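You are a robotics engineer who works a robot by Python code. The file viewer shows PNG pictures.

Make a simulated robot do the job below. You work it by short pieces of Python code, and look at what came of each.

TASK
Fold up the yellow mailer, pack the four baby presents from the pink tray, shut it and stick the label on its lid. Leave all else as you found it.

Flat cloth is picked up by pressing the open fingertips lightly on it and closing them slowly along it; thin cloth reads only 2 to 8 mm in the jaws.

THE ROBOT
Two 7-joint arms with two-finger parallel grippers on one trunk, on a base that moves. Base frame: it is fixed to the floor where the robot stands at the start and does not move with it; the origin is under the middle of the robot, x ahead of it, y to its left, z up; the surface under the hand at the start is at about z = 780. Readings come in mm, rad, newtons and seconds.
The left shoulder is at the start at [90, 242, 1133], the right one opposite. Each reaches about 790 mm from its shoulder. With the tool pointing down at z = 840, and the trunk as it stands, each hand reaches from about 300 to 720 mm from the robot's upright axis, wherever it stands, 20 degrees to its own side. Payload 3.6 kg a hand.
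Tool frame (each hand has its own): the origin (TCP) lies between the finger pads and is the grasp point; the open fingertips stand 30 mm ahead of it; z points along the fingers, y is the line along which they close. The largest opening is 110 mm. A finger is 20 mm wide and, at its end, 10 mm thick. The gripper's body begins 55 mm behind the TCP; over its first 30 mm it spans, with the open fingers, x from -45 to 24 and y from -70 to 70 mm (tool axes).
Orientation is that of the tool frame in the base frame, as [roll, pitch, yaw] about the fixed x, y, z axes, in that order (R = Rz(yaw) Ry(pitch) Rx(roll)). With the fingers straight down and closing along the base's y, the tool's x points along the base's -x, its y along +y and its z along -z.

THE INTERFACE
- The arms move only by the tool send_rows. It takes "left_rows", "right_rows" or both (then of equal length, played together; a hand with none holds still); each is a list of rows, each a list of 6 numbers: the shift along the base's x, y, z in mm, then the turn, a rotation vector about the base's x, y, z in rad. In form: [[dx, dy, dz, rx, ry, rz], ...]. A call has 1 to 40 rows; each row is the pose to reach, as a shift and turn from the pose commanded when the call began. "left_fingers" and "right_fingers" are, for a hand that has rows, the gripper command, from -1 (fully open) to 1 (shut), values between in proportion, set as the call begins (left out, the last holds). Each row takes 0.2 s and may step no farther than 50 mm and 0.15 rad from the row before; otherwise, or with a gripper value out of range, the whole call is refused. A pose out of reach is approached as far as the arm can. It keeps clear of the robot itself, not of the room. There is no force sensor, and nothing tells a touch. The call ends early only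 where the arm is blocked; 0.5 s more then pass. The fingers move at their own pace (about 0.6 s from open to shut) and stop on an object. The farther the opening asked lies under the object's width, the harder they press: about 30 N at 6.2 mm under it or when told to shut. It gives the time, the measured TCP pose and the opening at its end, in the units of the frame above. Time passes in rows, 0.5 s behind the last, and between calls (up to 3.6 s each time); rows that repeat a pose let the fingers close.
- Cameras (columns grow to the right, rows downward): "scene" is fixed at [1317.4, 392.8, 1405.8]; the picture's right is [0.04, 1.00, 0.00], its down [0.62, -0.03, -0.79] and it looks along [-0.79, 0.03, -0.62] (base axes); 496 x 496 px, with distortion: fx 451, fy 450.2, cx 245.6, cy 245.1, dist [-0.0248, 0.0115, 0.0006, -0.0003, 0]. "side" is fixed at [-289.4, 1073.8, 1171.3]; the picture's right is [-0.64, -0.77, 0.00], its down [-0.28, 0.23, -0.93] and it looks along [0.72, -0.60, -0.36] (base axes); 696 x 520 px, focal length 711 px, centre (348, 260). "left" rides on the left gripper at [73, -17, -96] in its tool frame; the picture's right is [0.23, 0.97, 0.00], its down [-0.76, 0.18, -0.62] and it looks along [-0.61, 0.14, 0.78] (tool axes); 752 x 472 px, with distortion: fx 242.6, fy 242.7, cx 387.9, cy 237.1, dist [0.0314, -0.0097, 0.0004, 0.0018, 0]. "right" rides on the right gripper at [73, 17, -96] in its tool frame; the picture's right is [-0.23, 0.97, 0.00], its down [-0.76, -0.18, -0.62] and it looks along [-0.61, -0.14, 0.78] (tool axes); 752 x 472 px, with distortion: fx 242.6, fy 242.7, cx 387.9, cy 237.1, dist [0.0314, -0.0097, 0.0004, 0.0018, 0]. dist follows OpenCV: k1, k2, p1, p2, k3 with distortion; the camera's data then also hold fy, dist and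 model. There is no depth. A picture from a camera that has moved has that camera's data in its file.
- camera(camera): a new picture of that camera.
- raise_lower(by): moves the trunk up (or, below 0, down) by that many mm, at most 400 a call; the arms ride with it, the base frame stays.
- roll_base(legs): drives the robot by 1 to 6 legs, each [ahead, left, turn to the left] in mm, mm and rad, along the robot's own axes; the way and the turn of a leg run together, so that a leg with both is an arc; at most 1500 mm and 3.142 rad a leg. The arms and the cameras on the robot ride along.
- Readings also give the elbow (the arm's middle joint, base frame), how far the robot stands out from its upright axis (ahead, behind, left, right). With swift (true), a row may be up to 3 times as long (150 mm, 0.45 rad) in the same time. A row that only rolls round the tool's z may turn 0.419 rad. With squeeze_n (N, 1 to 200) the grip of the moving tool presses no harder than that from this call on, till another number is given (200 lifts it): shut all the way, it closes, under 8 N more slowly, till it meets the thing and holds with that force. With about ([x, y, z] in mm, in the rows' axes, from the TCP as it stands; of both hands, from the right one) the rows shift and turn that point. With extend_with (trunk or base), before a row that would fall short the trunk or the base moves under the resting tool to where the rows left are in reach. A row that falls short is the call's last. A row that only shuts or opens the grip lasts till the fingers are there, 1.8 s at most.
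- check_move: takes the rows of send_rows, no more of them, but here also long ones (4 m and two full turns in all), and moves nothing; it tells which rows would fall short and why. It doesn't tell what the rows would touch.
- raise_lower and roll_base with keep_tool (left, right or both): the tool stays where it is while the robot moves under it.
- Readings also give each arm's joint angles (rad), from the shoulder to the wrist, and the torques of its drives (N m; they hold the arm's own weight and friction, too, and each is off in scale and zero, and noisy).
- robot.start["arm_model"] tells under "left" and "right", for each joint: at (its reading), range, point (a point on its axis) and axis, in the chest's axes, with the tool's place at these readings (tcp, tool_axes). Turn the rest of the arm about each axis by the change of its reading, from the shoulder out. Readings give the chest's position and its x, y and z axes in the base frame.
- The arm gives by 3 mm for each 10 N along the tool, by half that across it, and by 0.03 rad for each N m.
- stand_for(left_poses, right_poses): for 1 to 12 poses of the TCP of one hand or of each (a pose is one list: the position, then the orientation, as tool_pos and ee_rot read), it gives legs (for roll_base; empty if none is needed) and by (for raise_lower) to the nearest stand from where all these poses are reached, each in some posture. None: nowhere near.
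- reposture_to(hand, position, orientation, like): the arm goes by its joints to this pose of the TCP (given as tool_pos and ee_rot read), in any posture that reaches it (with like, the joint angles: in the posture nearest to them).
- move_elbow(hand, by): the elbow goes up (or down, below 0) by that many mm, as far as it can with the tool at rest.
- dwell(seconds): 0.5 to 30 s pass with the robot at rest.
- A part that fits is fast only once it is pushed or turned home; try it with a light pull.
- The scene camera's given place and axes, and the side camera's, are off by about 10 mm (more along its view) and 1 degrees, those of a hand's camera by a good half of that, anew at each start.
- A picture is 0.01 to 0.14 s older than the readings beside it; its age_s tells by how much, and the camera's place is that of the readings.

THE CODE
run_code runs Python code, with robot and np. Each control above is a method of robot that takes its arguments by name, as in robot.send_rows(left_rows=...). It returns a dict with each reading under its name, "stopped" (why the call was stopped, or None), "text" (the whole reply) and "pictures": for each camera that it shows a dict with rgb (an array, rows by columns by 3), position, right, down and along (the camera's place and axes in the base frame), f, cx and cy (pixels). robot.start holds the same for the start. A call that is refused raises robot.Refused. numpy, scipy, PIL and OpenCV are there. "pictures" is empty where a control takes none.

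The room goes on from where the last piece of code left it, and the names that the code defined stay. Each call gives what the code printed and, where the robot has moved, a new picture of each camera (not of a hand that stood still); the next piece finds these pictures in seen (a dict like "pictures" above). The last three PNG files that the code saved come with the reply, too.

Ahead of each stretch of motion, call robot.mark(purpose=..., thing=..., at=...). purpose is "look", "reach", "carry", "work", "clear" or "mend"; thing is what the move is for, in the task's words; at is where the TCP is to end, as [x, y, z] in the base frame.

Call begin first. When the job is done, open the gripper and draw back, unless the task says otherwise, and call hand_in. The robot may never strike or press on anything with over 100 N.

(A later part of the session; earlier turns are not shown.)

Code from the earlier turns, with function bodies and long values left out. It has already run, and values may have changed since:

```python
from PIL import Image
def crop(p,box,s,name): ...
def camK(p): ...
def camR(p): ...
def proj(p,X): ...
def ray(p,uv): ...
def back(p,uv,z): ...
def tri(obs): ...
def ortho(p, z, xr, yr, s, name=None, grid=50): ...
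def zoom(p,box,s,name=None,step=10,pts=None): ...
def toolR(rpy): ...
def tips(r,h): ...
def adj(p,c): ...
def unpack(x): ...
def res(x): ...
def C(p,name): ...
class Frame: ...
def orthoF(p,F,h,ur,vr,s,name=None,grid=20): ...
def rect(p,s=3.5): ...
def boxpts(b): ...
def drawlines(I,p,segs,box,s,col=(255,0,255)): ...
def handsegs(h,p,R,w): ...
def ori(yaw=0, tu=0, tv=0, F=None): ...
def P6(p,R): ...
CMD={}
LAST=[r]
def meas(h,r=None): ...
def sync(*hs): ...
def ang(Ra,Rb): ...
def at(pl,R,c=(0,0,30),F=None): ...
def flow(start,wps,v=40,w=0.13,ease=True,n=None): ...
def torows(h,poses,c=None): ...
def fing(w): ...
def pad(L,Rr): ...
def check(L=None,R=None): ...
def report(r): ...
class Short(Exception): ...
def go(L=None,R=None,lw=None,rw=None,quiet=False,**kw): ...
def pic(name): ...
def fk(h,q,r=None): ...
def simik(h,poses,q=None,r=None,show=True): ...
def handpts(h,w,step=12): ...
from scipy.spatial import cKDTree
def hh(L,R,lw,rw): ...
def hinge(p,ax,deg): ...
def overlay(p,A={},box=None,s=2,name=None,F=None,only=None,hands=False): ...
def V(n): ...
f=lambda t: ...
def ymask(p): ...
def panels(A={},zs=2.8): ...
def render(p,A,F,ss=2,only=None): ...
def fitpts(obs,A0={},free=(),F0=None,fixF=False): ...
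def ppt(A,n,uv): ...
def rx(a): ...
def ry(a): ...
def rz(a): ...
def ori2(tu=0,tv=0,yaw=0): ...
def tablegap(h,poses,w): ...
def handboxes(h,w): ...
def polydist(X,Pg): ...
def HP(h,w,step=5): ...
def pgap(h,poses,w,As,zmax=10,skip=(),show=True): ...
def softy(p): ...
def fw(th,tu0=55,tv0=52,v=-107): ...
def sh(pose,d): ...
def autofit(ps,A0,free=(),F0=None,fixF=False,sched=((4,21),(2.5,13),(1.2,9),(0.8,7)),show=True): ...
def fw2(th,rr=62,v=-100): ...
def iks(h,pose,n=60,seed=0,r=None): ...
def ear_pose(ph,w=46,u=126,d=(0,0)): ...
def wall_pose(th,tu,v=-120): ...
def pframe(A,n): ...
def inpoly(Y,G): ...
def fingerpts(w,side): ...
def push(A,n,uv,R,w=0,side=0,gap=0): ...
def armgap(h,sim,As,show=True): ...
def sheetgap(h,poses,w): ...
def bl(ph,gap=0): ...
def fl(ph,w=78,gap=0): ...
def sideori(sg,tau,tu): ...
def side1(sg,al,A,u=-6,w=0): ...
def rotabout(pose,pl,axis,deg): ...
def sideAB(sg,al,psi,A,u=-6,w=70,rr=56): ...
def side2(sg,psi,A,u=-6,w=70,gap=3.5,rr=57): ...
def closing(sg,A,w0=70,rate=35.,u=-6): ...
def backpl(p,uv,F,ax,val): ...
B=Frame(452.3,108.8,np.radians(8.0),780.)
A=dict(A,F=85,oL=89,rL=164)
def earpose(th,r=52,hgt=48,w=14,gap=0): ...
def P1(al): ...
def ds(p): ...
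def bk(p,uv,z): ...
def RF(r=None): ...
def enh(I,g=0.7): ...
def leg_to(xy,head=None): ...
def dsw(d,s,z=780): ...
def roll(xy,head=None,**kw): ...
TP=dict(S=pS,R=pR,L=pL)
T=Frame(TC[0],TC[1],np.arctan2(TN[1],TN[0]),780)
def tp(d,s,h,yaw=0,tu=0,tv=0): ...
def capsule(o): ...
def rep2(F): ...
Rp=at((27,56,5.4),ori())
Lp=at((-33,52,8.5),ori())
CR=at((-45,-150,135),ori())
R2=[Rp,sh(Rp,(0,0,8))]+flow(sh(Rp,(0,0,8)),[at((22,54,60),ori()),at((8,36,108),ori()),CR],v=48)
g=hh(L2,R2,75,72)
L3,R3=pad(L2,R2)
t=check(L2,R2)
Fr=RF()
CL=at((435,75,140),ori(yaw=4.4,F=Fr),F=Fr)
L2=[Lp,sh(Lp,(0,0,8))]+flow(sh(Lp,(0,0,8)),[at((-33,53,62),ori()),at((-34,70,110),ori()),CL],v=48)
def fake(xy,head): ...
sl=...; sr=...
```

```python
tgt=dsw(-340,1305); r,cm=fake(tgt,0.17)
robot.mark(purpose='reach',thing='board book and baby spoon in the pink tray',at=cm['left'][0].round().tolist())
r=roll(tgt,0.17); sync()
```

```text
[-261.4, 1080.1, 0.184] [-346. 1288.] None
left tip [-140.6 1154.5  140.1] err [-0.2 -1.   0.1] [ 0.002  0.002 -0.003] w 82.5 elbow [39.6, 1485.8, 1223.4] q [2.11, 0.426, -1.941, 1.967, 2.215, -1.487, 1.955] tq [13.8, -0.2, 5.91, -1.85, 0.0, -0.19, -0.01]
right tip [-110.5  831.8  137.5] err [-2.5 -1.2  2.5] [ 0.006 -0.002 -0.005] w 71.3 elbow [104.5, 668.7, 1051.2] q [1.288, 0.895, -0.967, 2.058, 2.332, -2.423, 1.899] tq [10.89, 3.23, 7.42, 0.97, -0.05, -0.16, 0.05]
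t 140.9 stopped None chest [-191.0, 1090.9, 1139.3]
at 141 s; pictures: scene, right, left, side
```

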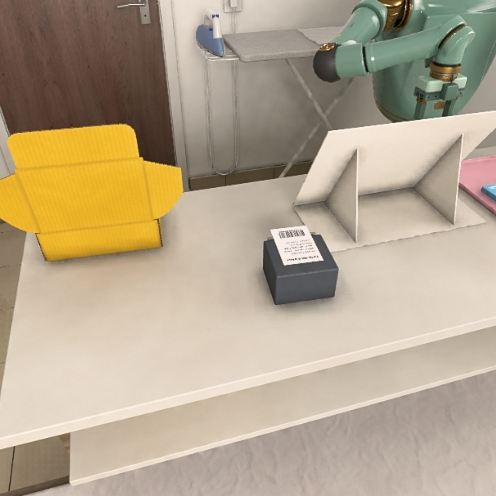

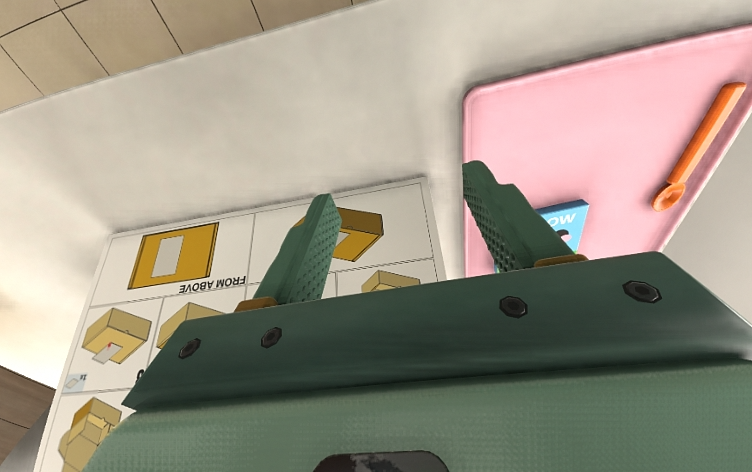

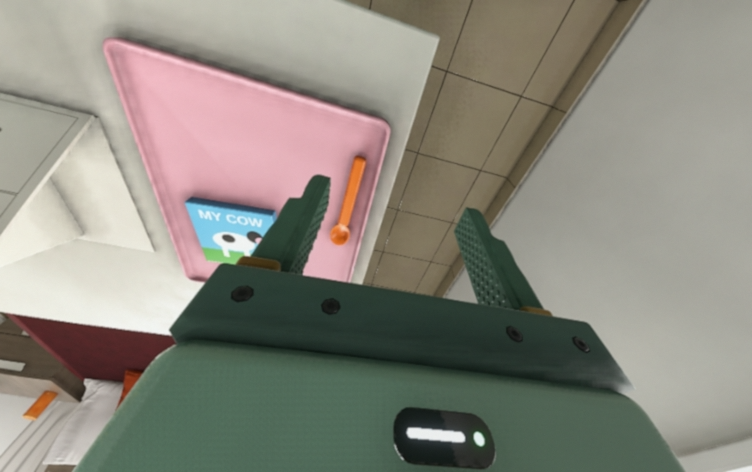

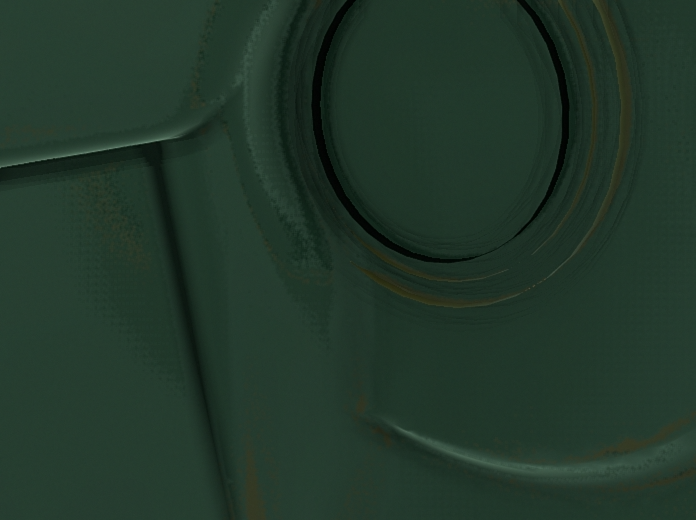

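```python
HL=tp(173,1306,45,yaw=-2.5); HR=tp(267,1172,52,yaw=3.8)
Rl=flow(CMD['right'],[tp(150,1130,122,yaw=2),tp(225,1168,90,yaw=3.5),HR],v=42); Ll=flow(CMD['left'],[HL],n=len(Rl))
g=hh(Ll,Rl,22,110); sl=simik('left',Ll); sr=simik('right',Rl); armgap('right',sr,A); sheetgap('right',Rl,110)
print('arm-arm',[int(cKDTree(capsule(a)).query(capsule(b))[0].min()) for a,b in zip(sl,sr)]); t=check(Ll,Rl)
if g>35 and 'every row' in t:
    robot.mark(purpose='reach',thing='board book and baby spoon',at=HR[0].round().tolist())
    go(L=Ll,R=Rl,lw=21,rw=110); rep2(T)
```

```text
hand gap [166 132  95  60  34  37  45  46]
left maxerr 0.3 0.0 margin [0.89 0.65 0.62 0.59 0.66 1.38 1.07] qend [ 1.82  0.24 -1.94  1.5   2.07 -1.44  1.65]
right maxerr 0.1 0.0 margin [1.6  0.46 1.49 0.49 0.54 0.4  0.99] qend [ 1.28  0.06 -0.83  0.98  1.57 -2.26  1.34]
arm gap sheet:139 sheet:129 sheet:119 sheet:111 sheet:97 sheet:86 sheet:80 sheet:71
sheet gap [97, 85, 65, 49, 47, 54, 56, 61]
arm-arm [293, 260, 224, 190, 169, 162, 161, 163]
every row is in reach
at 141 s; pictures: scene, side
```

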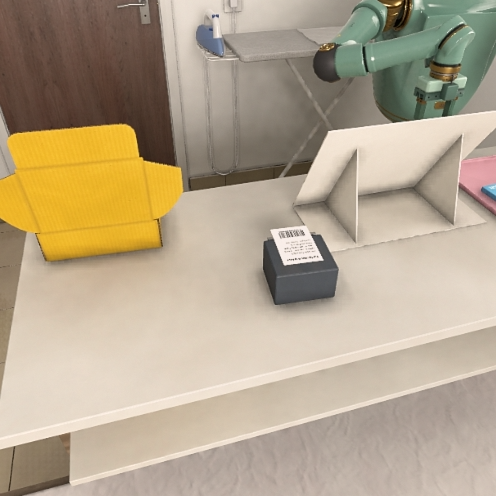

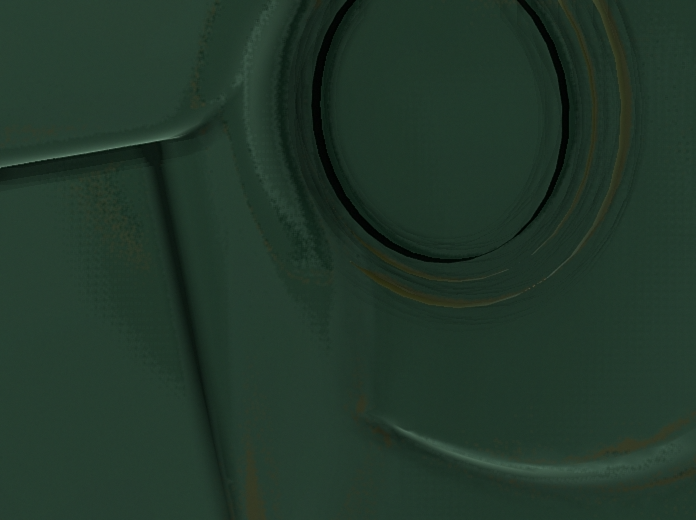

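```python
Rl=flow(CMD['right'],[tp(150,1128,122,yaw=2),tp(225,1162,90,yaw=3.5),HR],v=42); Ll=flow(CMD['left'],[tp(135,1340,92,yaw=-1),HL],n=len(Rl))
g=hh(Ll,Rl,22,110); sheetgap('right',Rl,110); t=robot.check_move(left_rows=torows('left',Ll),right_rows=torows('right',Rl))['text']; print(t)
if g>35 and 'every row' in t:
    robot.mark(purpose='reach',thing='board book and baby spoon',at=HR[0].round().tolist())
    go(L=Ll,R=Rl,lw=21,rw=110); rep2(T)
```

```text
hand gap [171 141 108  78  54  46  50  46]
sheet gap [97, 84, 65, 47, 41, 48, 53, 61]
every row is in reach
left tip [ -57.  1126.4   44.6] err [-0.6 -0.  -0.4] [-0.005 -0.005  0.003] w 22.4 elbow [76.7, 1436.7, 1142.0] q [1.824, 0.25, -1.943, 1.51, 2.063, -1.436, 1.655] tq [16.37, 0.47, 6.23, -0.83, -0.14, 0.0, 0.0]
right tip [  49.7 1003.    53.4] err [0.5 1.4 1.4] [-0.003  0.001 -0.001] w 110.1 elbow [153.2, 908.4, 1012.4] q [1.309, 0.068, -0.881, 0.972, 1.602, -2.225, 1.337] tq [15.94, -0.93, 4.44, 4.34, -0.12, -0.14, 0.07]
t 143.0 stopped None chest [-191.4, 1091.3, 1139.7]
left tip [ 172.5 1305.9   44.6] err [-0.6  0.  -0.4] w 22.4
right tip [ 267.6 1173.3   53.4] err [0.6 1.4 1.4] w 110.1
at 143 s; pictures: scene, right, left, side
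```

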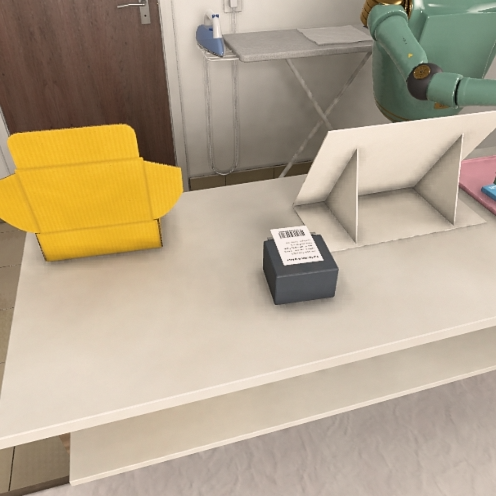

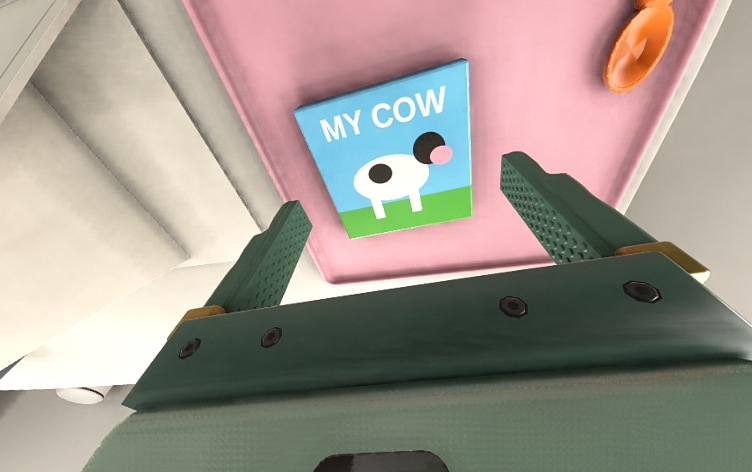

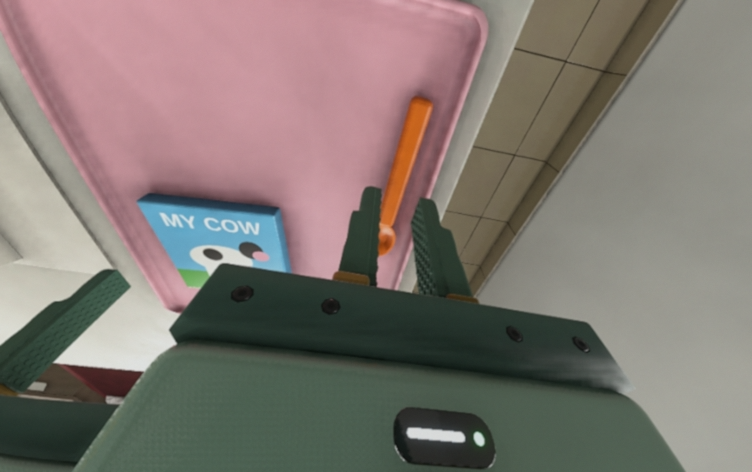

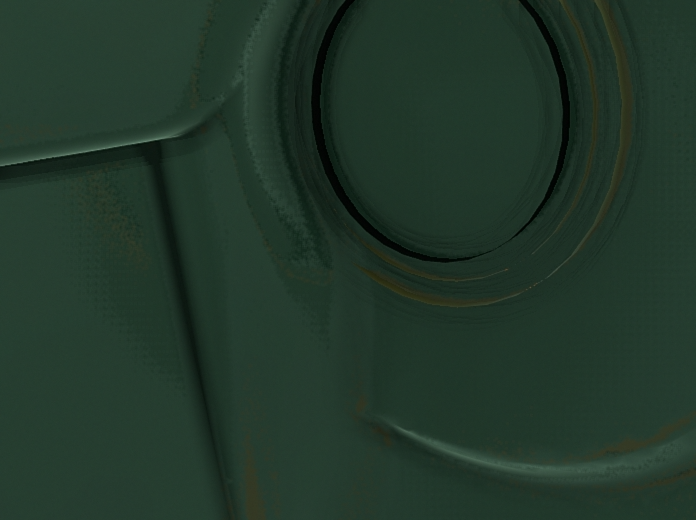

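```python
pR3=V('right'); pL3=V('left'); TP.update(R3=pR3,L3=pL3)
orthoF(pR3,T,17,(200,335),(1105,1240),7,'a.png',grid=10)
I=Image.new('RGB',(1440,1050))
I.paste(orthoF(pL3,T,12,(105,255),(1275,1345),7,grid=10),(0,0)); I.paste(orthoF(TP['L2'],T,12,(105,255),(1275,1345),7,grid=10),(700,0)); I.save('b.png')
for k,(a,b) in {'NR':((137.5,201.5),(293.5,111)),'NL':((278,213),(467.5,61.5))}.items(): X,e=tri([(pL3,a),(pR3,b)]); print(k,T.l(X).round(1),e)
```

```text
NR [ 224.1 1120.5   17.4] [0.3, 0.3]
NL [ 218.2 1219.1   11.2] [0.1, 0.1]
at 143 s; pictures: a.png, b.png
```

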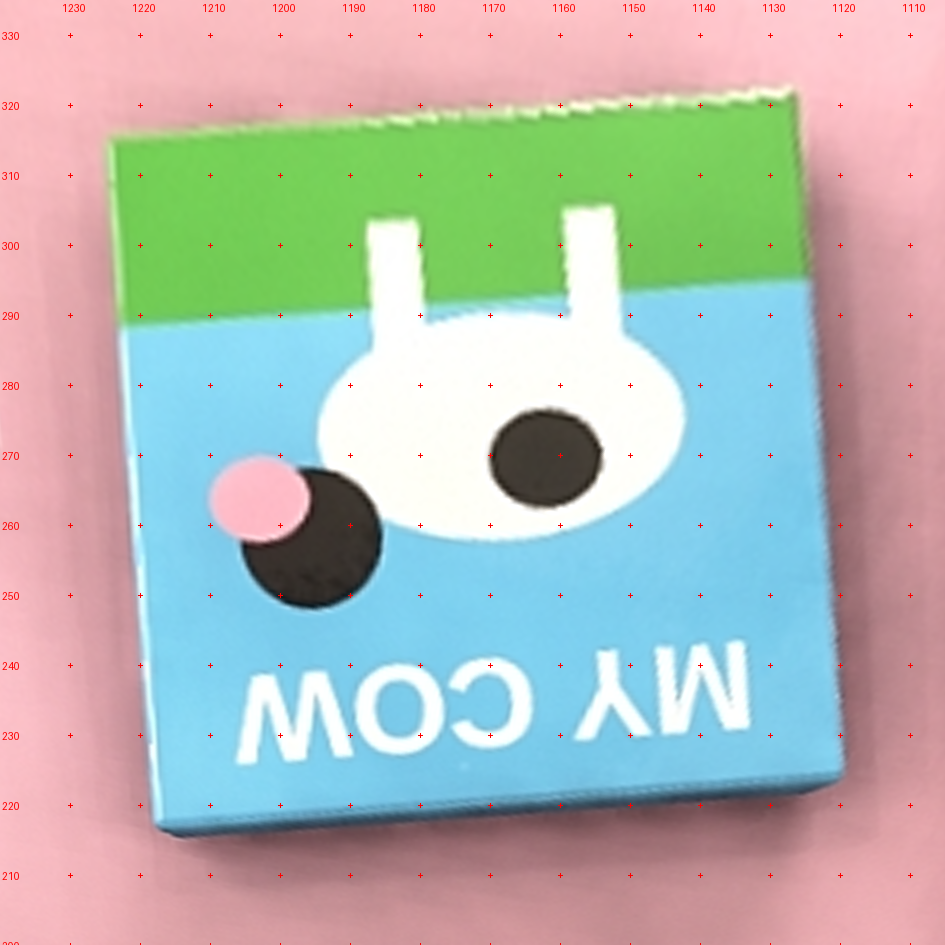

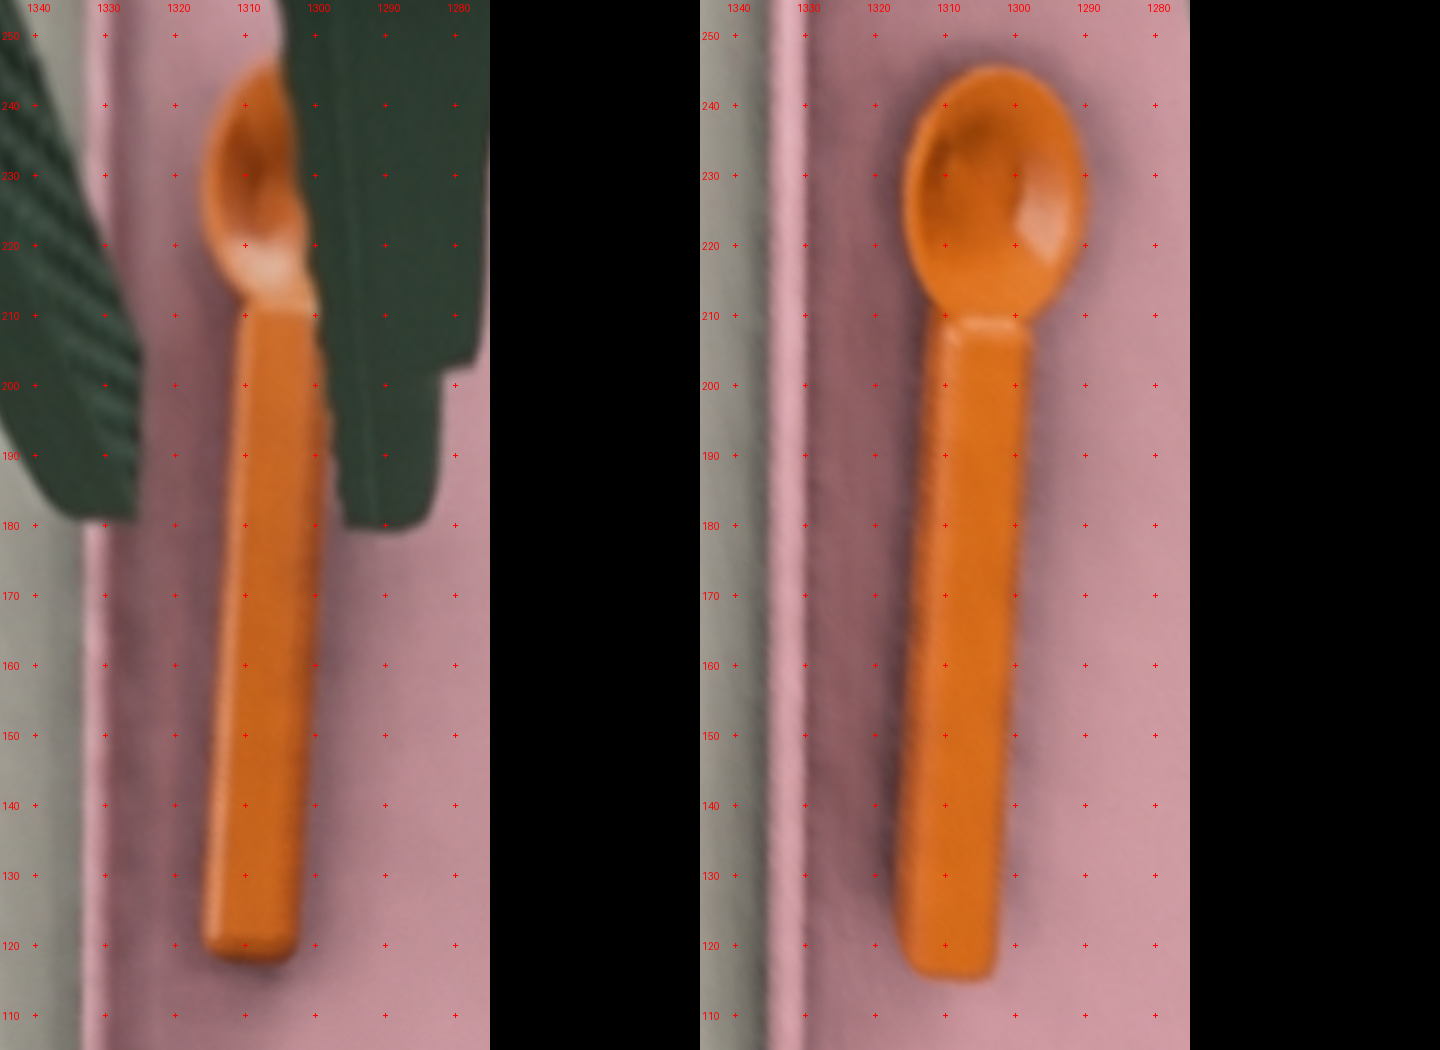

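```python
GL=tp(174.5,1305,8,yaw=-2.5); GR=tp(269.2,1170.8,6.8,yaw=3.9)
robot.mark(purpose='reach',thing='board book and baby spoon',at=GR[0].round().tolist())
go(L=flow(CMD['left'],[GL],n=3),R=flow(CMD['right'],[GR],n=3),quiet=True); rep2(T)
eL=T.R.T@(meas('left')[0]-GL[0]); eR=T.R.T@(meas('right')[0]-GR[0])
if abs(eL[2])<2.5 and abs(eR[2])<3:
    go(L=[GL],R=[GR],lw=0,rw=0,squeeze_n=20,quiet=True); rep2(T)
```

```text
left tip [ 173.5 1306.8    7.5] err [-1.   1.9 -0.5] w 21.2
right tip [ 269.4 1172.6    4.9] err [ 0.1  1.9 -1.9] w 110.1
left tip [ 173.6 1307.     6.7] err [-0.9  2.1 -1.3] w 13.5
right tip [ 269.4 1172.4    5.3] err [ 0.2  1.8 -1.5] w 99.4
at 146 s; pictures: scene, right, left, side
```

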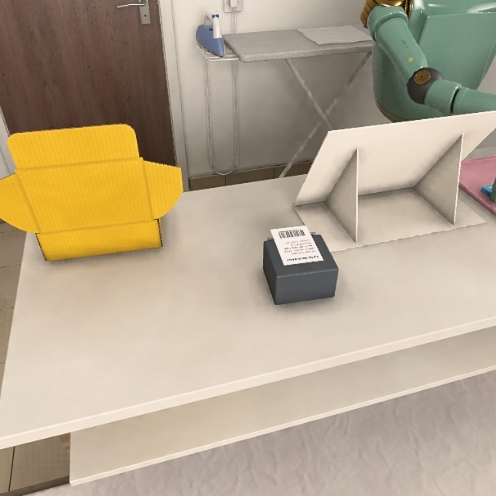

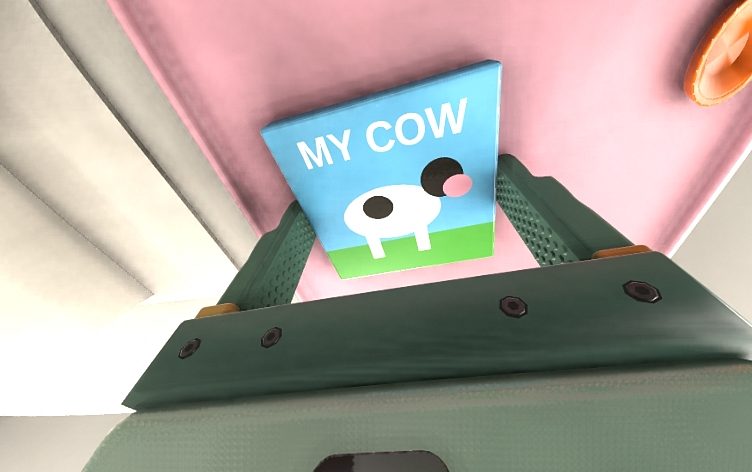

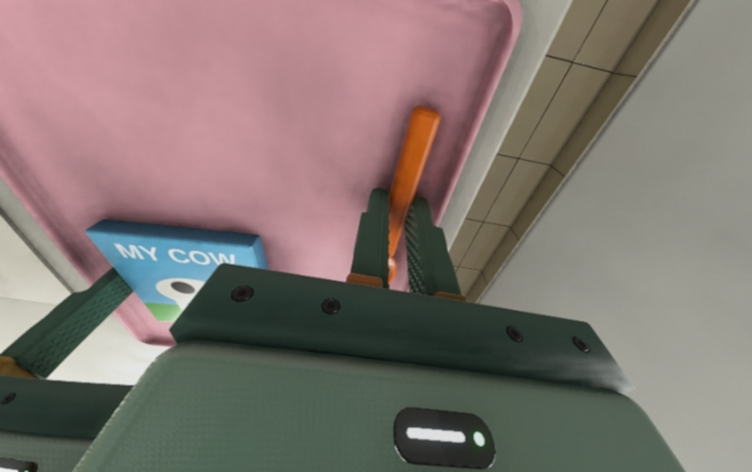

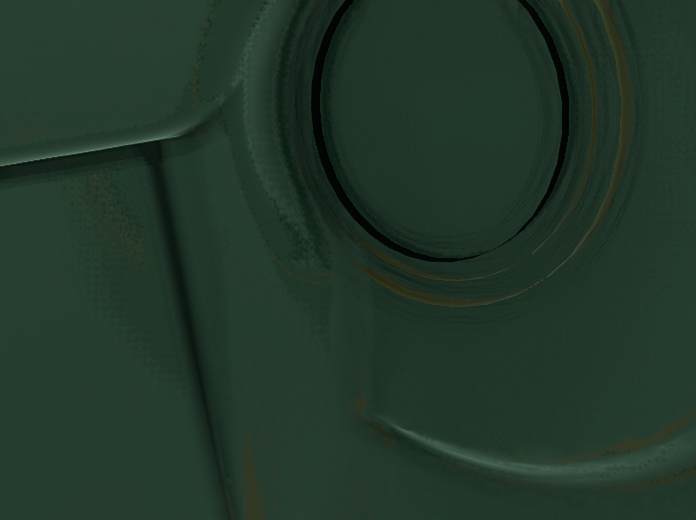

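```python
def pinchpose(A,n,uv,a,sy):
    "rigid grip on panel n: fingertips at flat point uv, pointing along flat direction a; sy = tool y along +-inner normal"
    M,_=pframe(A,n); nn=np.cross(M[0],M[1]); z=np.array(a,float)@M[:2]; z/=np.linalg.norm(z); y=sy*nn; x=np.cross(y,z)
    return at(np.r_[uv,1]@M,B.R@np.c_[x,y,z])
def wingpose(sg,A,e=92,n=50,gam=45):
    g=np.radians(gam); return pinchpose(A,'wL' if sg>0 else 'wR',(157+e,sg*(112+n)),(-np.sin(g),-sg*np.cos(g)),-sg)
for sg in(1,-1):
    for th,la in[(0,0),(93,0),(93,45)]:
        P=wingpose(sg,{**A,'B':90,'lid':la,'wL':th,'wR':th}); print(sg,th,la,B.l(P[0]+30*P[1][:,2]).round(),(B.R.T@P[1]).T.round(2).tolist())
```

```text
1 0 0 [ 79. 162. 171.] [[-0.0, 0.71, -0.71], [1.0, 0.0, -0.0], [0.0, -0.71, -0.71]]
1 93 0 [ 29. 109. 171.] [[-0.71, -0.04, -0.71], [-0.05, 1.0, -0.0], [0.71, 0.04, -0.71]]
1 93 45 [-21. 109. 109.] [[0.0, -0.04, -1.0], [-0.04, 1.0, -0.04], [1.0, 0.04, -0.0]]
-1 0 0 [  79. -162.  171.] [[-0.0, -0.71, -0.71], [-1.0, 0.0, 0.0], [0.0, 0.71, -0.71]]
-1 93 0 [  29. -109.  171.] [[-0.71, 0.04, -0.71], [0.05, 1.0, 0.0], [0.71, -0.04, -0.71]]
-1 93 45 [ -21. -109.  109.] [[0.0, 0.04, -1.0], [0.04, 1.0, 0.04], [1.0, -0.04, -0.0]]
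at 146 s; pictures: none, as the robot has not moved
```

```python
def wingseq(sg,A,gam=45,e=92,n=50,la1=45):
    st=[(t,0) for t in np.linspace(0,93,9)]+[(94,l) for l in np.linspace(6,la1,6)]
    As=[{**A,'lid':A['lid']+l,'wL':t,'wR':t} for t,l in st]
    return [wingpose(sg,a,e,n,gam) for a in As],As
for U in(-470,-500,-530):
    xy=B.w((U,0,0)); r,cm=fake(xy,B.a); print('stand',U,ds(xy))
    for h,sg,P0 in(('left',1,at((5,-40,20),ori())),('right',-1,at((8,-41,4),ori()))):
        W,As=wingseq(sg,{**A,'B':86,'lid':0},gam=45 if sg<0 else 55)
        pre=flow(cm[h],[at((-40,sg*110,140),ori()),P0,at((0,sg*100,150),ori()),(W[0][0]-70*W[0][1][:,2],W[0][1])])
        s0=simik(h,pre,r=r); s1=simik(h,W,q=s0[-1][0],r=r)
        print([B.l(o[3][3]).round().tolist() for o in s1][::4]); print([o[0].round(2).tolist() for o in s1][::7])
```

```text
stand -470 [-341.  222.]
left maxerr 0.2 0.0 margin [0.86 0.42 0.6  0.47 0.24 1.09 1.13] qend [ 1.74  0.83 -1.37  1.39  2.62 -1.77 -0.42]
left maxerr 0.2 0.001 margin [0.98 0.87 0.54 0.06 0.4  0.19 0.  ] qend [ 1.33  0.5  -2.    2.37  0.73 -2.67  3.  ]
[[-142.0, 441.0, 331.0], [-178.0, 479.0, 359.0], [-109.0, 386.0, 412.0], [-90.0, 356.0, 338.0]]
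[[1.64, 0.79, -1.39, 1.46, 2.47, -1.58, -0.46], [1.93, 0.71, -1.73, 2.2, 1.58, -1.59, 1.9], [1.33, 0.5, -2.0, 2.37, 0.73, -2.67, 3.0]]
right maxerr 0.1 0.0 margin [1.54 0.55 1.4  0.48 0.21 0.05 0.65] qend [ 1.13  0.42 -0.14  1.37  2.65 -2.81  0.31]
right maxerr 0.2 0.001 margin [1.68 0.15 1.24 0.08 0.4  0.04 1.04] qend [ 0.53  0.54 -1.32  2.28 -0.44 -1.83  1.96]
[[-141.0, -317.0, 168.0], [-207.0, -243.0, 95.0], [-240.0, -154.0, 91.0], [-269.0, -347.0, 82.0]]
[[1.0, 0.24, -0.06, 1.45, 2.46, -2.83, 0.29], [0.59, -0.22, -0.28, 2.31, 0.96, -2.72, 1.17], [0.53, 0.54, -1.32, 2.28, -0.44, -1.83, 1.96]]
stand -500 [-371.  224.]
left maxerr 0.1 0.0 margin [0.89 0.4  0.61 0.59 0.24 1.01 1.22] qend [ 1.73  0.73 -1.33  1.2   2.63 -1.86 -0.46]
left maxerr 0.2 0.001 margin [1.   0.86 0.47 0.14 0.38 0.35 0.  ] qend [ 1.48  0.47 -2.08  2.31  0.73 -2.51  3.  ]
[[-154.0, 418.0, 327.0], [-195.0, 467.0, 355.0], [-135.0, 382.0, 406.0], [-120.0, 358.0, 358.0]]
[[1.63, 0.7, -1.35, 1.28, 2.48, -1.66, -0.5], [1.91, 0.68, -1.72, 2.08, 1.57, -1.55, 1.79], [1.48, 0.47, -2.08, 2.31, 0.73, -2.51, 3.0]]
right maxerr 0.1 0.0 margin [1.55 0.54 1.43 0.6  0.3  0.03 0.73] qend [ 1.22  0.36 -0.13  1.19  2.56 -2.83  0.22]
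right maxerr 0.2 0.001 margin [1.33 0.05 1.7  0.17 0.51 0.03 1.49] qend [ 0.18  0.33 -0.86  2.21 -0.7  -1.29  1.51]
[[-152.0, -301.0, 188.0], [-221.0, -211.0, 109.0], [-266.0, -129.0, 103.0], [-366.0, -272.0, 47.0]]
[[1.09, 0.19, -0.02, 1.27, 2.35, -2.84, 0.18], [0.62, -0.33, -0.18, 2.2, 0.71, -2.51, 0.86], [0.18, 0.33, -0.86, 2.21, -0.7, -1.29, 1.51]]
stand -530 [-401.  227.]
left maxerr 0.2 0.0 margin [0.92 0.36 0.61 0.72 0.23 0.92 1.31] qend [ 1.74  0.61 -1.3   0.98  2.63 -1.95 -0.5 ]
left maxerr 0.2 0.001 margin [1.02 0.86 0.45 0.24 0.36 0.53 0.06] qend [ 1.57  0.46 -2.11  2.23  0.69 -2.33  2.94]
[[-167.0, 390.0, 327.0], [-211.0, 454.0, 353.0], [-161.0, 375.0, 403.0], [-154.0, 367.0, 355.0]]
[[1.63, 0.59, -1.32, 1.07, 2.5, -1.75, -0.56], [1.9, 0.65, -1.71, 1.96, 1.57, -1.5, 1.69], [1.57, 0.46, -2.11, 2.23, 0.69, -2.33, 2.94]]
right maxerr 0.2 0.001 margin [1.56 0.48 1.47 0.73 0.44 0.02 0.81] qend [ 1.33  0.29 -0.08  0.96  2.41 -2.84  0.08]
right maxerr 0.2 0.001 margin [1.08 0.   2.11 0.25 0.7  0.02 2.11] qend [-0.07 -0.13 -0.44  2.14 -0.79 -0.66  0.87]
[[-163.0, -280.0, 215.0], [-234.0, -165.0, 134.0], [-285.0, -116.0, 116.0], [-440.0, -160.0, 54.0]]
[[1.2, 0.11, 0.08, 1.06, 2.17, -2.84, 0.04], [0.68, -0.4, -0.09, 2.08, 0.57, -2.36, 0.68], [-0.07, -0.13, -0.44, 2.14, -0.79, -0.66, 0.87]]
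at 146 s; pictures: none, as the robot has not moved
```

```python
def tuckpose(sg,A,r=32,v=62,beta=40,sy=None):
    b=np.radians(beta); return pinchpose(A,'tuck',(312+r,sg*v),(-np.cos(b),-sg*np.sin(b)),sy or -sg)
for U in(-470,-505):
  for gam in(70,80):
    xy=B.w((U,0,0)); r,cm=fake(xy,B.a); print('== stand',U,ds(xy),gam)
    for h,sg,P0 in(('left',1,at((5,-40,20),ori())),('right',-1,at((8,-41,4),ori()))):
        W,As=wingseq(sg,{**A,'B':86,'lid':0},gam=gam,e=90,n=45,la1=50)
        pre=flow(cm[h],[at((-40,sg*110,140),ori()),P0,at((0,sg*100,150),ori()),(W[0][0]-70*W[0][1][:,2],W[0][1])])
        s0=simik(h,pre,r=r,show=False); s1=simik(h,W,q=s0[-1][0],r=r)
        print('  elbow',[B.l(o[3][3]).round().tolist() for o in s1][::7],[o[0].round(2).tolist() for o in s1][::7])
        Tk=[tuckpose(sg,{**As[-1],'tuck':t}) for t in np.linspace(0,65,8)]
        pre=flow(W[-1],[(W[-1][0]-60*W[-1][1][:,2],W[-1][1]),(Tk[0][0]-60*Tk[0][1][:,2],Tk[0][1])])
        s2=simik(h,pre+Tk,q=s1[-1][0],r=r); print('  tuck elbow',B.l(s2[-1][3][3]).round(),'turn',round(np.degrees(ang(W[-1][1],Tk[0][1]))))
print((B.R.T@Tk[0][1]).T.round(2))
```

```text
== stand -470 [-341.  222.] 70
left maxerr 0.2 0.001 margin [0.89 0.85 0.46 0.06 0.5  0.35 0.  ] qend [ 1.49  0.49 -2.03  2.42  0.92 -2.51  3.  ]
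  elbow [[-119.0, 413.0, 347.0], [-117.0, 399.0, 416.0], [-107.0, 365.0, 266.0]] [[1.71, 0.68, -1.43, 1.46, 2.37, -1.78, -0.22], [2.01, 0.62, -1.78, 1.96, 1.94, -1.58, 1.67], [1.49, 0.49, -2.03, 2.42, 0.92, -2.51, 3.0]]
left maxerr 186.2 0.441 margin [0.24 0.85 0.   0.   1.83 0.   0.  ] qend [ 1.63  0.63 -2.55  2.32 -0.72 -1.85  0.98]
  tuck elbow [-125.  411.  296.] turn 96
right maxerr 0.2 0.0 margin [1.64 0.75 1.14 0.07 0.42 0.01 0.5 ] qend [ 0.87  0.57 -1.43  2.41  0.39 -2.25  2.23]
  elbow [[-115.0, -338.0, 219.0], [-116.0, -349.0, 225.0], [-204.0, -387.0, 140.0]] [[1.2, 0.35, -0.5, 1.46, 2.45, -2.85, 0.47], [1.24, 0.41, -0.83, 1.95, 2.17, -2.76, 2.16], [0.87, 0.57, -1.43, 2.41, 0.39, -2.25, 2.23]]
right maxerr 184.0 0.441 margin [0.77 0.9  0.38 0.   1.86 0.34 0.76] qend [ 1.34  0.84 -2.18  2.31 -0.99 -1.44  0.73]
  tuck elbow [-181. -459.  247.] turn 96
== stand -470 [-341.  222.] 80
left maxerr 0.2 0.001 margin [0.86 0.83 0.4  0.07 0.52 0.65 0.  ] qend [ 1.77  0.45 -2.13  2.44  1.09 -2.21  3.  ]
  elbow [[-106.0, 391.0, 357.0], [-108.0, 380.0, 423.0], [-88.0, 352.0, 343.0]] [[1.76, 0.6, -1.47, 1.45, 2.34, -1.93, -0.08], [2.03, 0.56, -1.8, 1.79, 2.18, -1.65, 1.55], [1.77, 0.45, -2.13, 2.44, 1.09, -2.21, 3.0]]
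left maxerr 183.8 0.444 margin [0.28 0.92 0.04 0.   1.35 0.   0.  ] qend [ 1.58  0.68 -2.48  2.32 -0.79 -1.76  0.92]
  tuck elbow [-135.  423.  287.] turn 98
right maxerr 0.1 0.0 margin [1.57 0.78 1.35 0.08 0.4  0.01 0.49] qend [ 0.8   0.52 -1.21  2.44  0.67 -2.32  2.13]
  elbow [[-103.0, -340.0, 247.0], [-102.0, -346.0, 254.0], [-210.0, -376.0, 128.0]] [[1.32, 0.37, -0.7, 1.44, 2.47, -2.85, 0.53], [1.35, 0.41, -0.91, 1.78, 2.36, -2.76, 2.17], [0.8, 0.52, -1.21, 2.44, 0.67, -2.32, 2.13]]
right maxerr 174.5 0.439 margin [1.14 0.8  0.66 0.   1.74 0.16 0.83] qend [ 1.1   0.92 -1.91  2.31 -1.12 -1.22  0.62]
  tuck elbow [-220. -474.  217.] turn 98
== stand -505 [-376.  225.] 70
left maxerr 0.2 0.001 margin [0.93 0.84 0.4  0.16 0.49 0.61 0.  ] qend [ 1.71  0.44 -2.17  2.33  0.9  -2.26  3.  ]
  elbow [[-138.0, 386.0, 344.0], [-144.0, 387.0, 410.0], [-124.0, 350.0, 322.0]] [[1.7, 0.58, -1.4, 1.25, 2.38, -1.84, -0.3], [1.98, 0.58, -1.76, 1.81, 1.95, -1.57, 1.56], [1.71, 0.44, -2.17, 2.33, 0.9, -2.26, 3.0]]
left maxerr 111.0 0.267 margin [0.29 0.67 0.   0.   1.81 0.14 0.  ] qend [ 1.67  0.64 -2.51  2.23 -0.72 -1.76  1.04]
  tuck elbow [-157.  411.  308.] turn 96
right maxerr 0.2 0.001 margin [1.67 0.66 1.35 0.17 0.55 0.01 0.68] qend [ 0.75  0.53 -1.22  2.33  0.28 -2.03  1.96]
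  elbow [[-135.0, -311.0, 234.0], [-147.0, -327.0, 218.0], [-258.0, -379.0, 121.0]] [[1.27, 0.26, -0.44, 1.25, 2.31, -2.85, 0.32], [1.22, 0.33, -0.75, 1.8, 2.07, -2.78, 2.03], [0.75, 0.53, -1.22, 2.33, 0.28, -2.03, 1.96]]
right maxerr 108.8 0.265 margin [1.11 0.89 0.84 0.   1.7  0.61 1.04] qend [ 1.02  0.91 -1.72  2.23 -1.16 -1.06  0.64]
  tuck elbow [-261. -473.  209.] turn 96
== stand -505 [-376.  225.] 80
left maxerr 0.2 0.001 margin [0.9  0.83 0.36 0.17 0.52 0.89 0.1 ] qend [ 1.89  0.42 -2.2   2.35  1.   -1.96  2.9 ]
  elbow [[-127.0, 364.0, 355.0], [-135.0, 366.0, 416.0], [-121.0, 347.0, 376.0]] [[1.75, 0.5, -1.44, 1.23, 2.34, -1.97, -0.18], [2.0, 0.5, -1.78, 1.63, 2.19, -1.67, 1.45], [1.89, 0.42, -2.2, 2.35, 1.0, -1.96, 2.9]]
left maxerr 112.1 0.264 margin [0.29 0.75 0.   0.   1.61 0.5  0.  ] qend [ 1.67  0.64 -2.51  2.23 -0.72 -1.76  1.04]
  tuck elbow [-157.  411.  308.] turn 98
right maxerr 0.2 0.001 margin [1.57 0.67 1.52 0.17 0.53 0.01 0.66] qend [ 0.72  0.47 -1.04  2.34  0.57 -2.15  1.89]
  elbow [[-126.0, -312.0, 257.0], [-131.0, -326.0, 252.0], [-257.0, -362.0, 113.0]] [[1.36, 0.28, -0.64, 1.23, 2.33, -2.86, 0.38], [1.35, 0.34, -0.86, 1.62, 2.27, -2.77, 2.04], [0.72, 0.47, -1.04, 2.34, 0.57, -2.15, 1.89]]
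right maxerr 101.8 0.261 margin [1.43 0.77 1.16 0.   1.57 0.39 1.08] qend [ 0.72  0.91 -1.37  2.23 -1.29 -0.82  0.54]
  tuck elbow [-304. -473.  173.] turn 98
[[ 0.46 -0.77 -0.45]
 [-0.69 -0.   -0.72]
 [ 0.55  0.64 -0.53]]
at 146 s; pictures: none, as the robot has not moved
```

```python
def shiftpose(P,F1):
    F0=RF(); return (F0.w(F1.l(P[0])),F0.R@F1.R.T@P[1])
def back_off(P,d): return (P[0]-d*P[1][:,2],P[1])
Aw={**A,'B':86,'lid':0}
for U in(-490,-520,-550):
    xy=B.w((U,0,0)); F1=Frame(xy[0],xy[1],B.a,780)
    WR,As=wingseq(-1,Aw,gam=45,e=92,n=50,la1=45); WL,_=wingseq(1,Aw,gam=75,e=90,n=45,la1=45)
    Rr=[at((-45,-60,140),ori()),at((8,-41,100),ori()),at((8,-41,4),ori()),at((8,-41,110),ori()),at((0,-200,170),ori(yaw=30,tv=15)),at((40,-215,215),ori(yaw=70,tv=35)),back_off(WR[0],50),back_off(WR[0],50)]+WR+[back_off(WR[-1],50)]
    Lr=[at((-45,170,140),ori()),at((-45,170,140),ori()),at((-45,170,140),ori()),at((-45,170,140),ori()),at((0,-30,120),ori()),at((5,-40,20),ori()),at((5,20,150),ori()),back_off(WL[0],50)]+WL+[back_off(WL[-1],50)]
    t=robot.check_move(left_rows=torows('left',[shiftpose(p,F1) for p in Lr]),right_rows=torows('right',[shiftpose(p,F1) for p in Rr]))['text']
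    print(U,t)
```

```text
-490 left hand would fall short: row 24 (row 24: joint 4, 7 at its end (1 is at the shoulder); short by 14.0 mm and 0.0 rad; the last pose is in reach with the trunk moved by 50.0 mm; with extend_with the robot looks for a place from which the rows are in reach)
right hand would fall short: row 24 (row 24: the arm would meet the robot's body; short by 6.0 mm and 0.0 rad; the last pose is in reach with the trunk moved by 50.0 mm; with extend_with the robot looks for a place from which the rows are in reach)
-520 every row is in reach
-550 every row is in reach
at 146 s; pictures: scene, side
```

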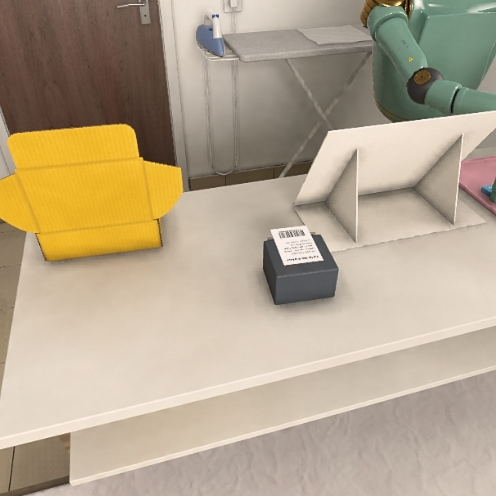

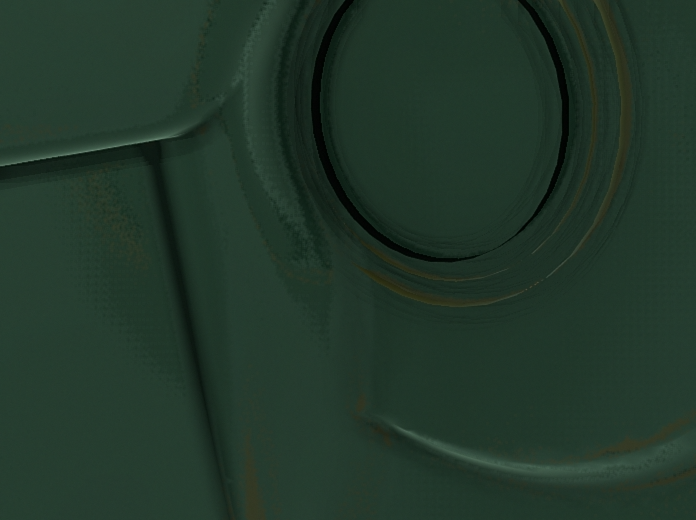

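```python
Fr=RF()
CL=at((455,165,140),ori(F=Fr),F=Fr); CR=at((460,-50,140),ori(F=Fr),F=Fr); print(ds(CL[0]),ds(CR[0]))
Ll=flow(CMD['left'],[tp(173,1306,45,yaw=-2.5),tp(155,1360,110,yaw=-2.5),CL],v=42); Rl=flow(CMD['right'],[tp(268,1171,40,yaw=3.5),tp(230,1178,100,yaw=2),CR],n=len(Ll))
g=hh(Ll,Rl,14,100); sheetgap('right',Rl,100); sr=simik('right',Rl); armgap('right',sr,A)
t=robot.check_move(left_rows=torows('left',Ll),right_rows=torows('right',Rl))['text']; print(t)
if g>35 and 'every row' in t:
    robot.mark(purpose='carry',thing='board book and baby spoon, to the yellow mailer',at=CR[0].round().tolist())
    go(L=Ll,R=Rl)
```

```text
[ 116. 1431.] [ 111. 1216.]
hand gap [46 47 47 55 68 81 92]
sheet gap [69, 62, 67, 77, 98, 122, 146]
right maxerr 0.1 0.0 margin [1.54 0.47 1.4  0.71 0.57 0.29 0.64] qend [ 1.43  0.31 -1.16  1.81  2.29 -2.5   2.37]
arm gap sheet:65 sheet:74 sheet:92 sheet:116 sheet:145 sheet:164 sheet:178
every row is in reach
left tip [-124.5 1244.7  139.6] err [-0.3 -1.1 -0.4] [-0.004 -0.001  0.007] w 13.4 elbow [-8.7, 1557.5, 1206.7] q [2.091, 0.702, -1.95, 2.007, 2.192, -1.571, 1.709] tq [13.55, -1.68, 5.74, -1.5, 0.03, -0.15, -0.03]
right tip [-109.6 1031.3  139.9] err [ 0.1 -0.  -0.1] [-0.003 -0.002 -0.001] w 99.4 elbow [172.1, 836.2, 1064.0] q [1.496, 0.328, -1.234, 1.808, 2.262, -2.377, 2.3] tq [13.7, -1.12, 8.09, 1.23, 0.02, -0.12, 0.07]
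t 147.4 stopped None chest [-191.2, 1091.4, 1139.4]
at 147 s; pictures: scene, right, left, side
```

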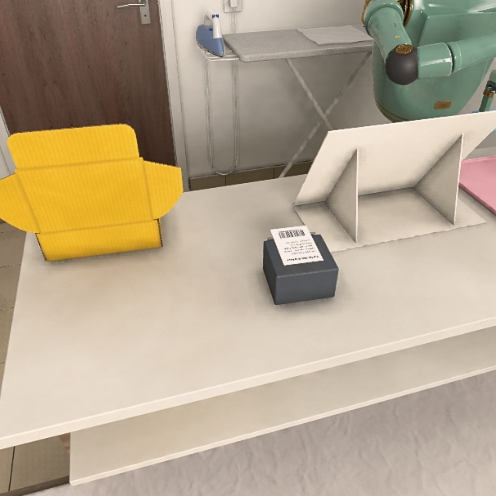

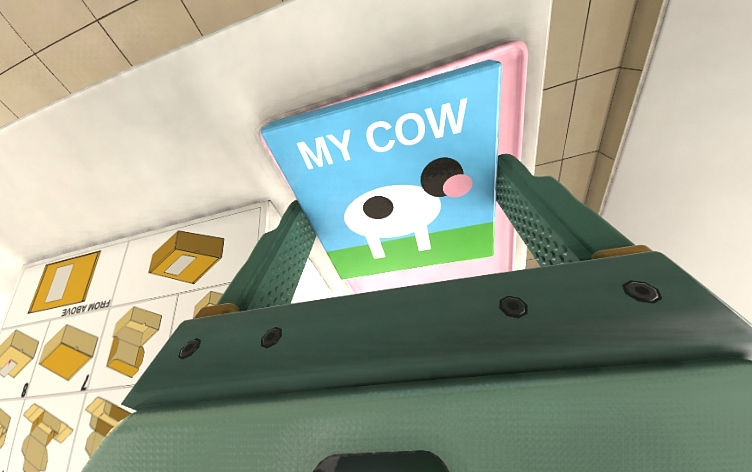

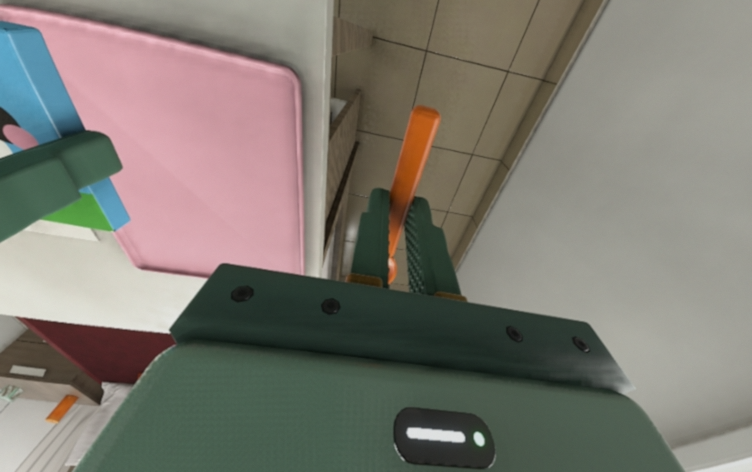

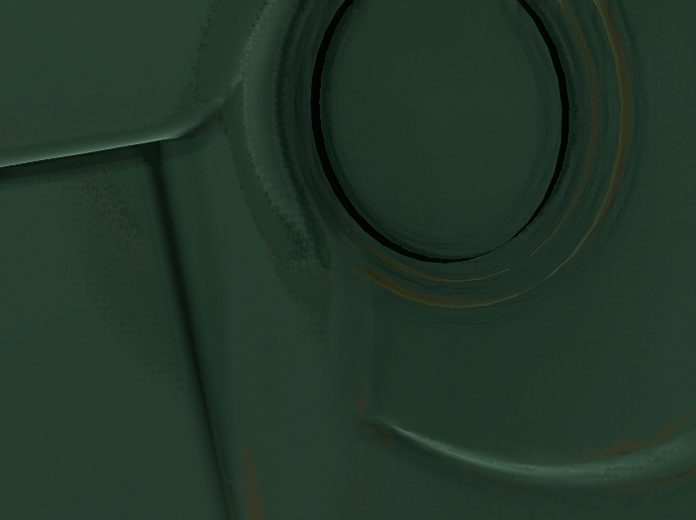

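```python
tgt=B.w((-542,0,0)); r,cm=fake(tgt,B.a)
robot.mark(purpose='carry',thing='board book and baby spoon, to the yellow mailer',at=cm['right'][0].round().tolist())
r=roll(tgt,B.a); sync(); print(B.l(np.r_[LAST[0]['robot x, y, heading'][:2],780]))
```

```text
[-98.4, 59.0, 0.12] [-420.  256.] None
left tip [-94.1 185.4 138.6] err [-0.1  2.2 -1.4] [-0.005  0.     0.007] w 13.4 elbow [184.0, 524.5, 1206.2] q [2.093, 0.702, -1.95, 2.007, 2.194, -1.571, 1.709] tq [13.07, -1.74, 6.07, -1.54, -0.03, -0.11, 0.01]
right tip [-94.2 -27.9 140.4] err [-0.9  3.8  0.4] [0.001 0.002 0.001] w 99.4 elbow [321.4, -204.9, 1062.3] q [1.496, 0.328, -1.234, 1.805, 2.264, -2.375, 2.297] tq [13.73, -0.34, 7.99, 1.47, -0.1, -0.18, 0.06]
t 153.1 stopped None chest [-29.6, 68.7, 1138.3]
[-552.271   27.327    0.   ]
at 153 s; pictures: scene, right, left, side
```

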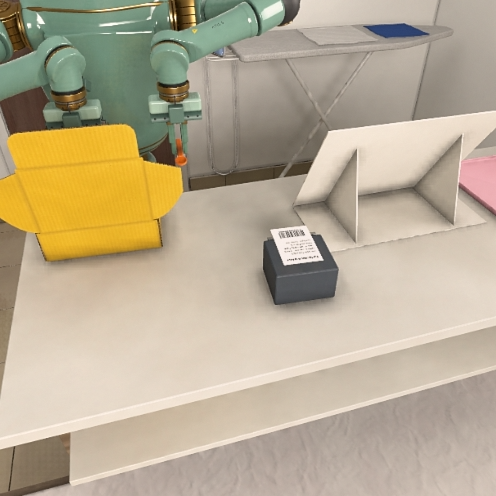

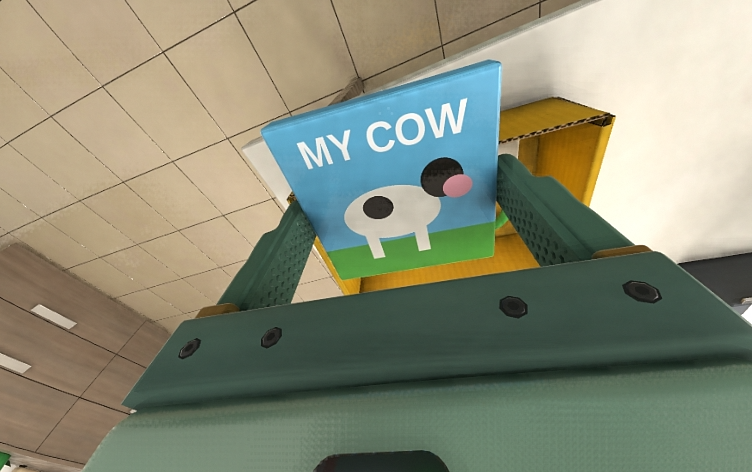

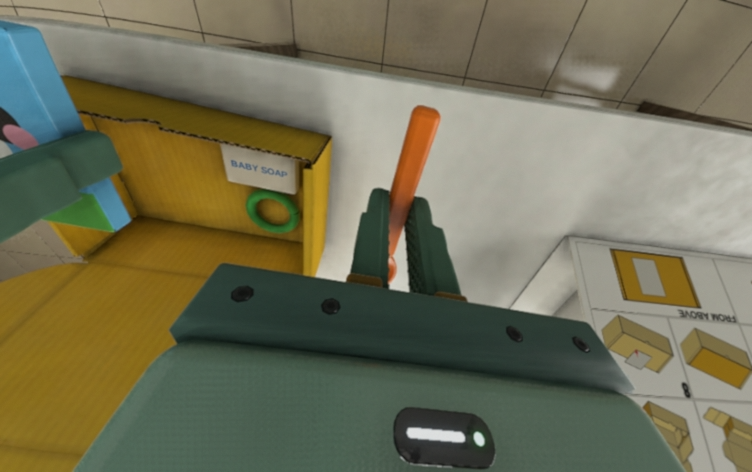

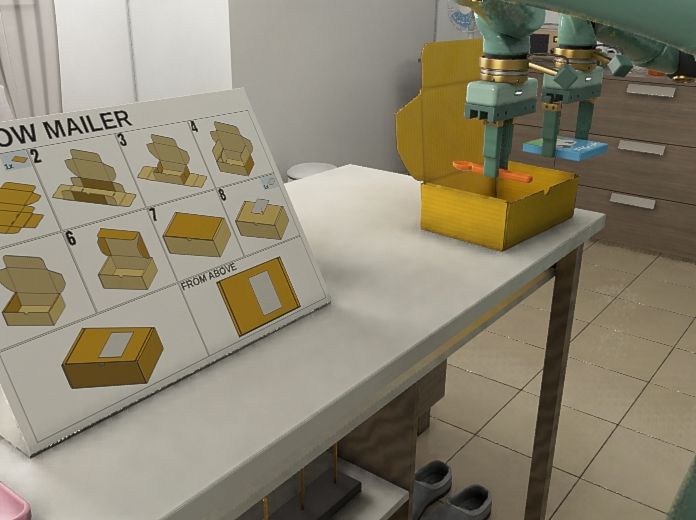

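```python
pL=V('left'); pR=V('right')
orthoF(pL,B,14,(-90,100),(-130,135),4,'a.png',grid=10)
overlay(pL,A,(40,50,360,300),4,'b.png')
print(handboxes('right',104))
orthoF(pR,Frame(*(meas('right')[0][:2]),B.a,780),140.4+12,(-70,70),(-70,70),5,'c.png',grid=10)
```

```text
[((-10, 10), (52.0, 62.0), (5, 30)), ((-10, 10), (-62.0, -52.0), (5, 30)), ((-10, 10), (52.0, 66.0), (-55, 5)), ((-10, 10), (-66.0, -52.0), (-55, 5)), ((-12, 12), (52.0, 68.0), (-70, -47)), ((-12, 12), (-68.0, -52.0), (-70, -47)), ((-22, 22), (-57, 57), (-102, -55)), ((-45, -22), (-15, 15), (-92, -55)), ((-38, 38), (-38, 38), (-230, -102)), ((30, 88), (-1, 35), (-118, -88))]
at 153 s; pictures: a.png, b.png, c.png
```

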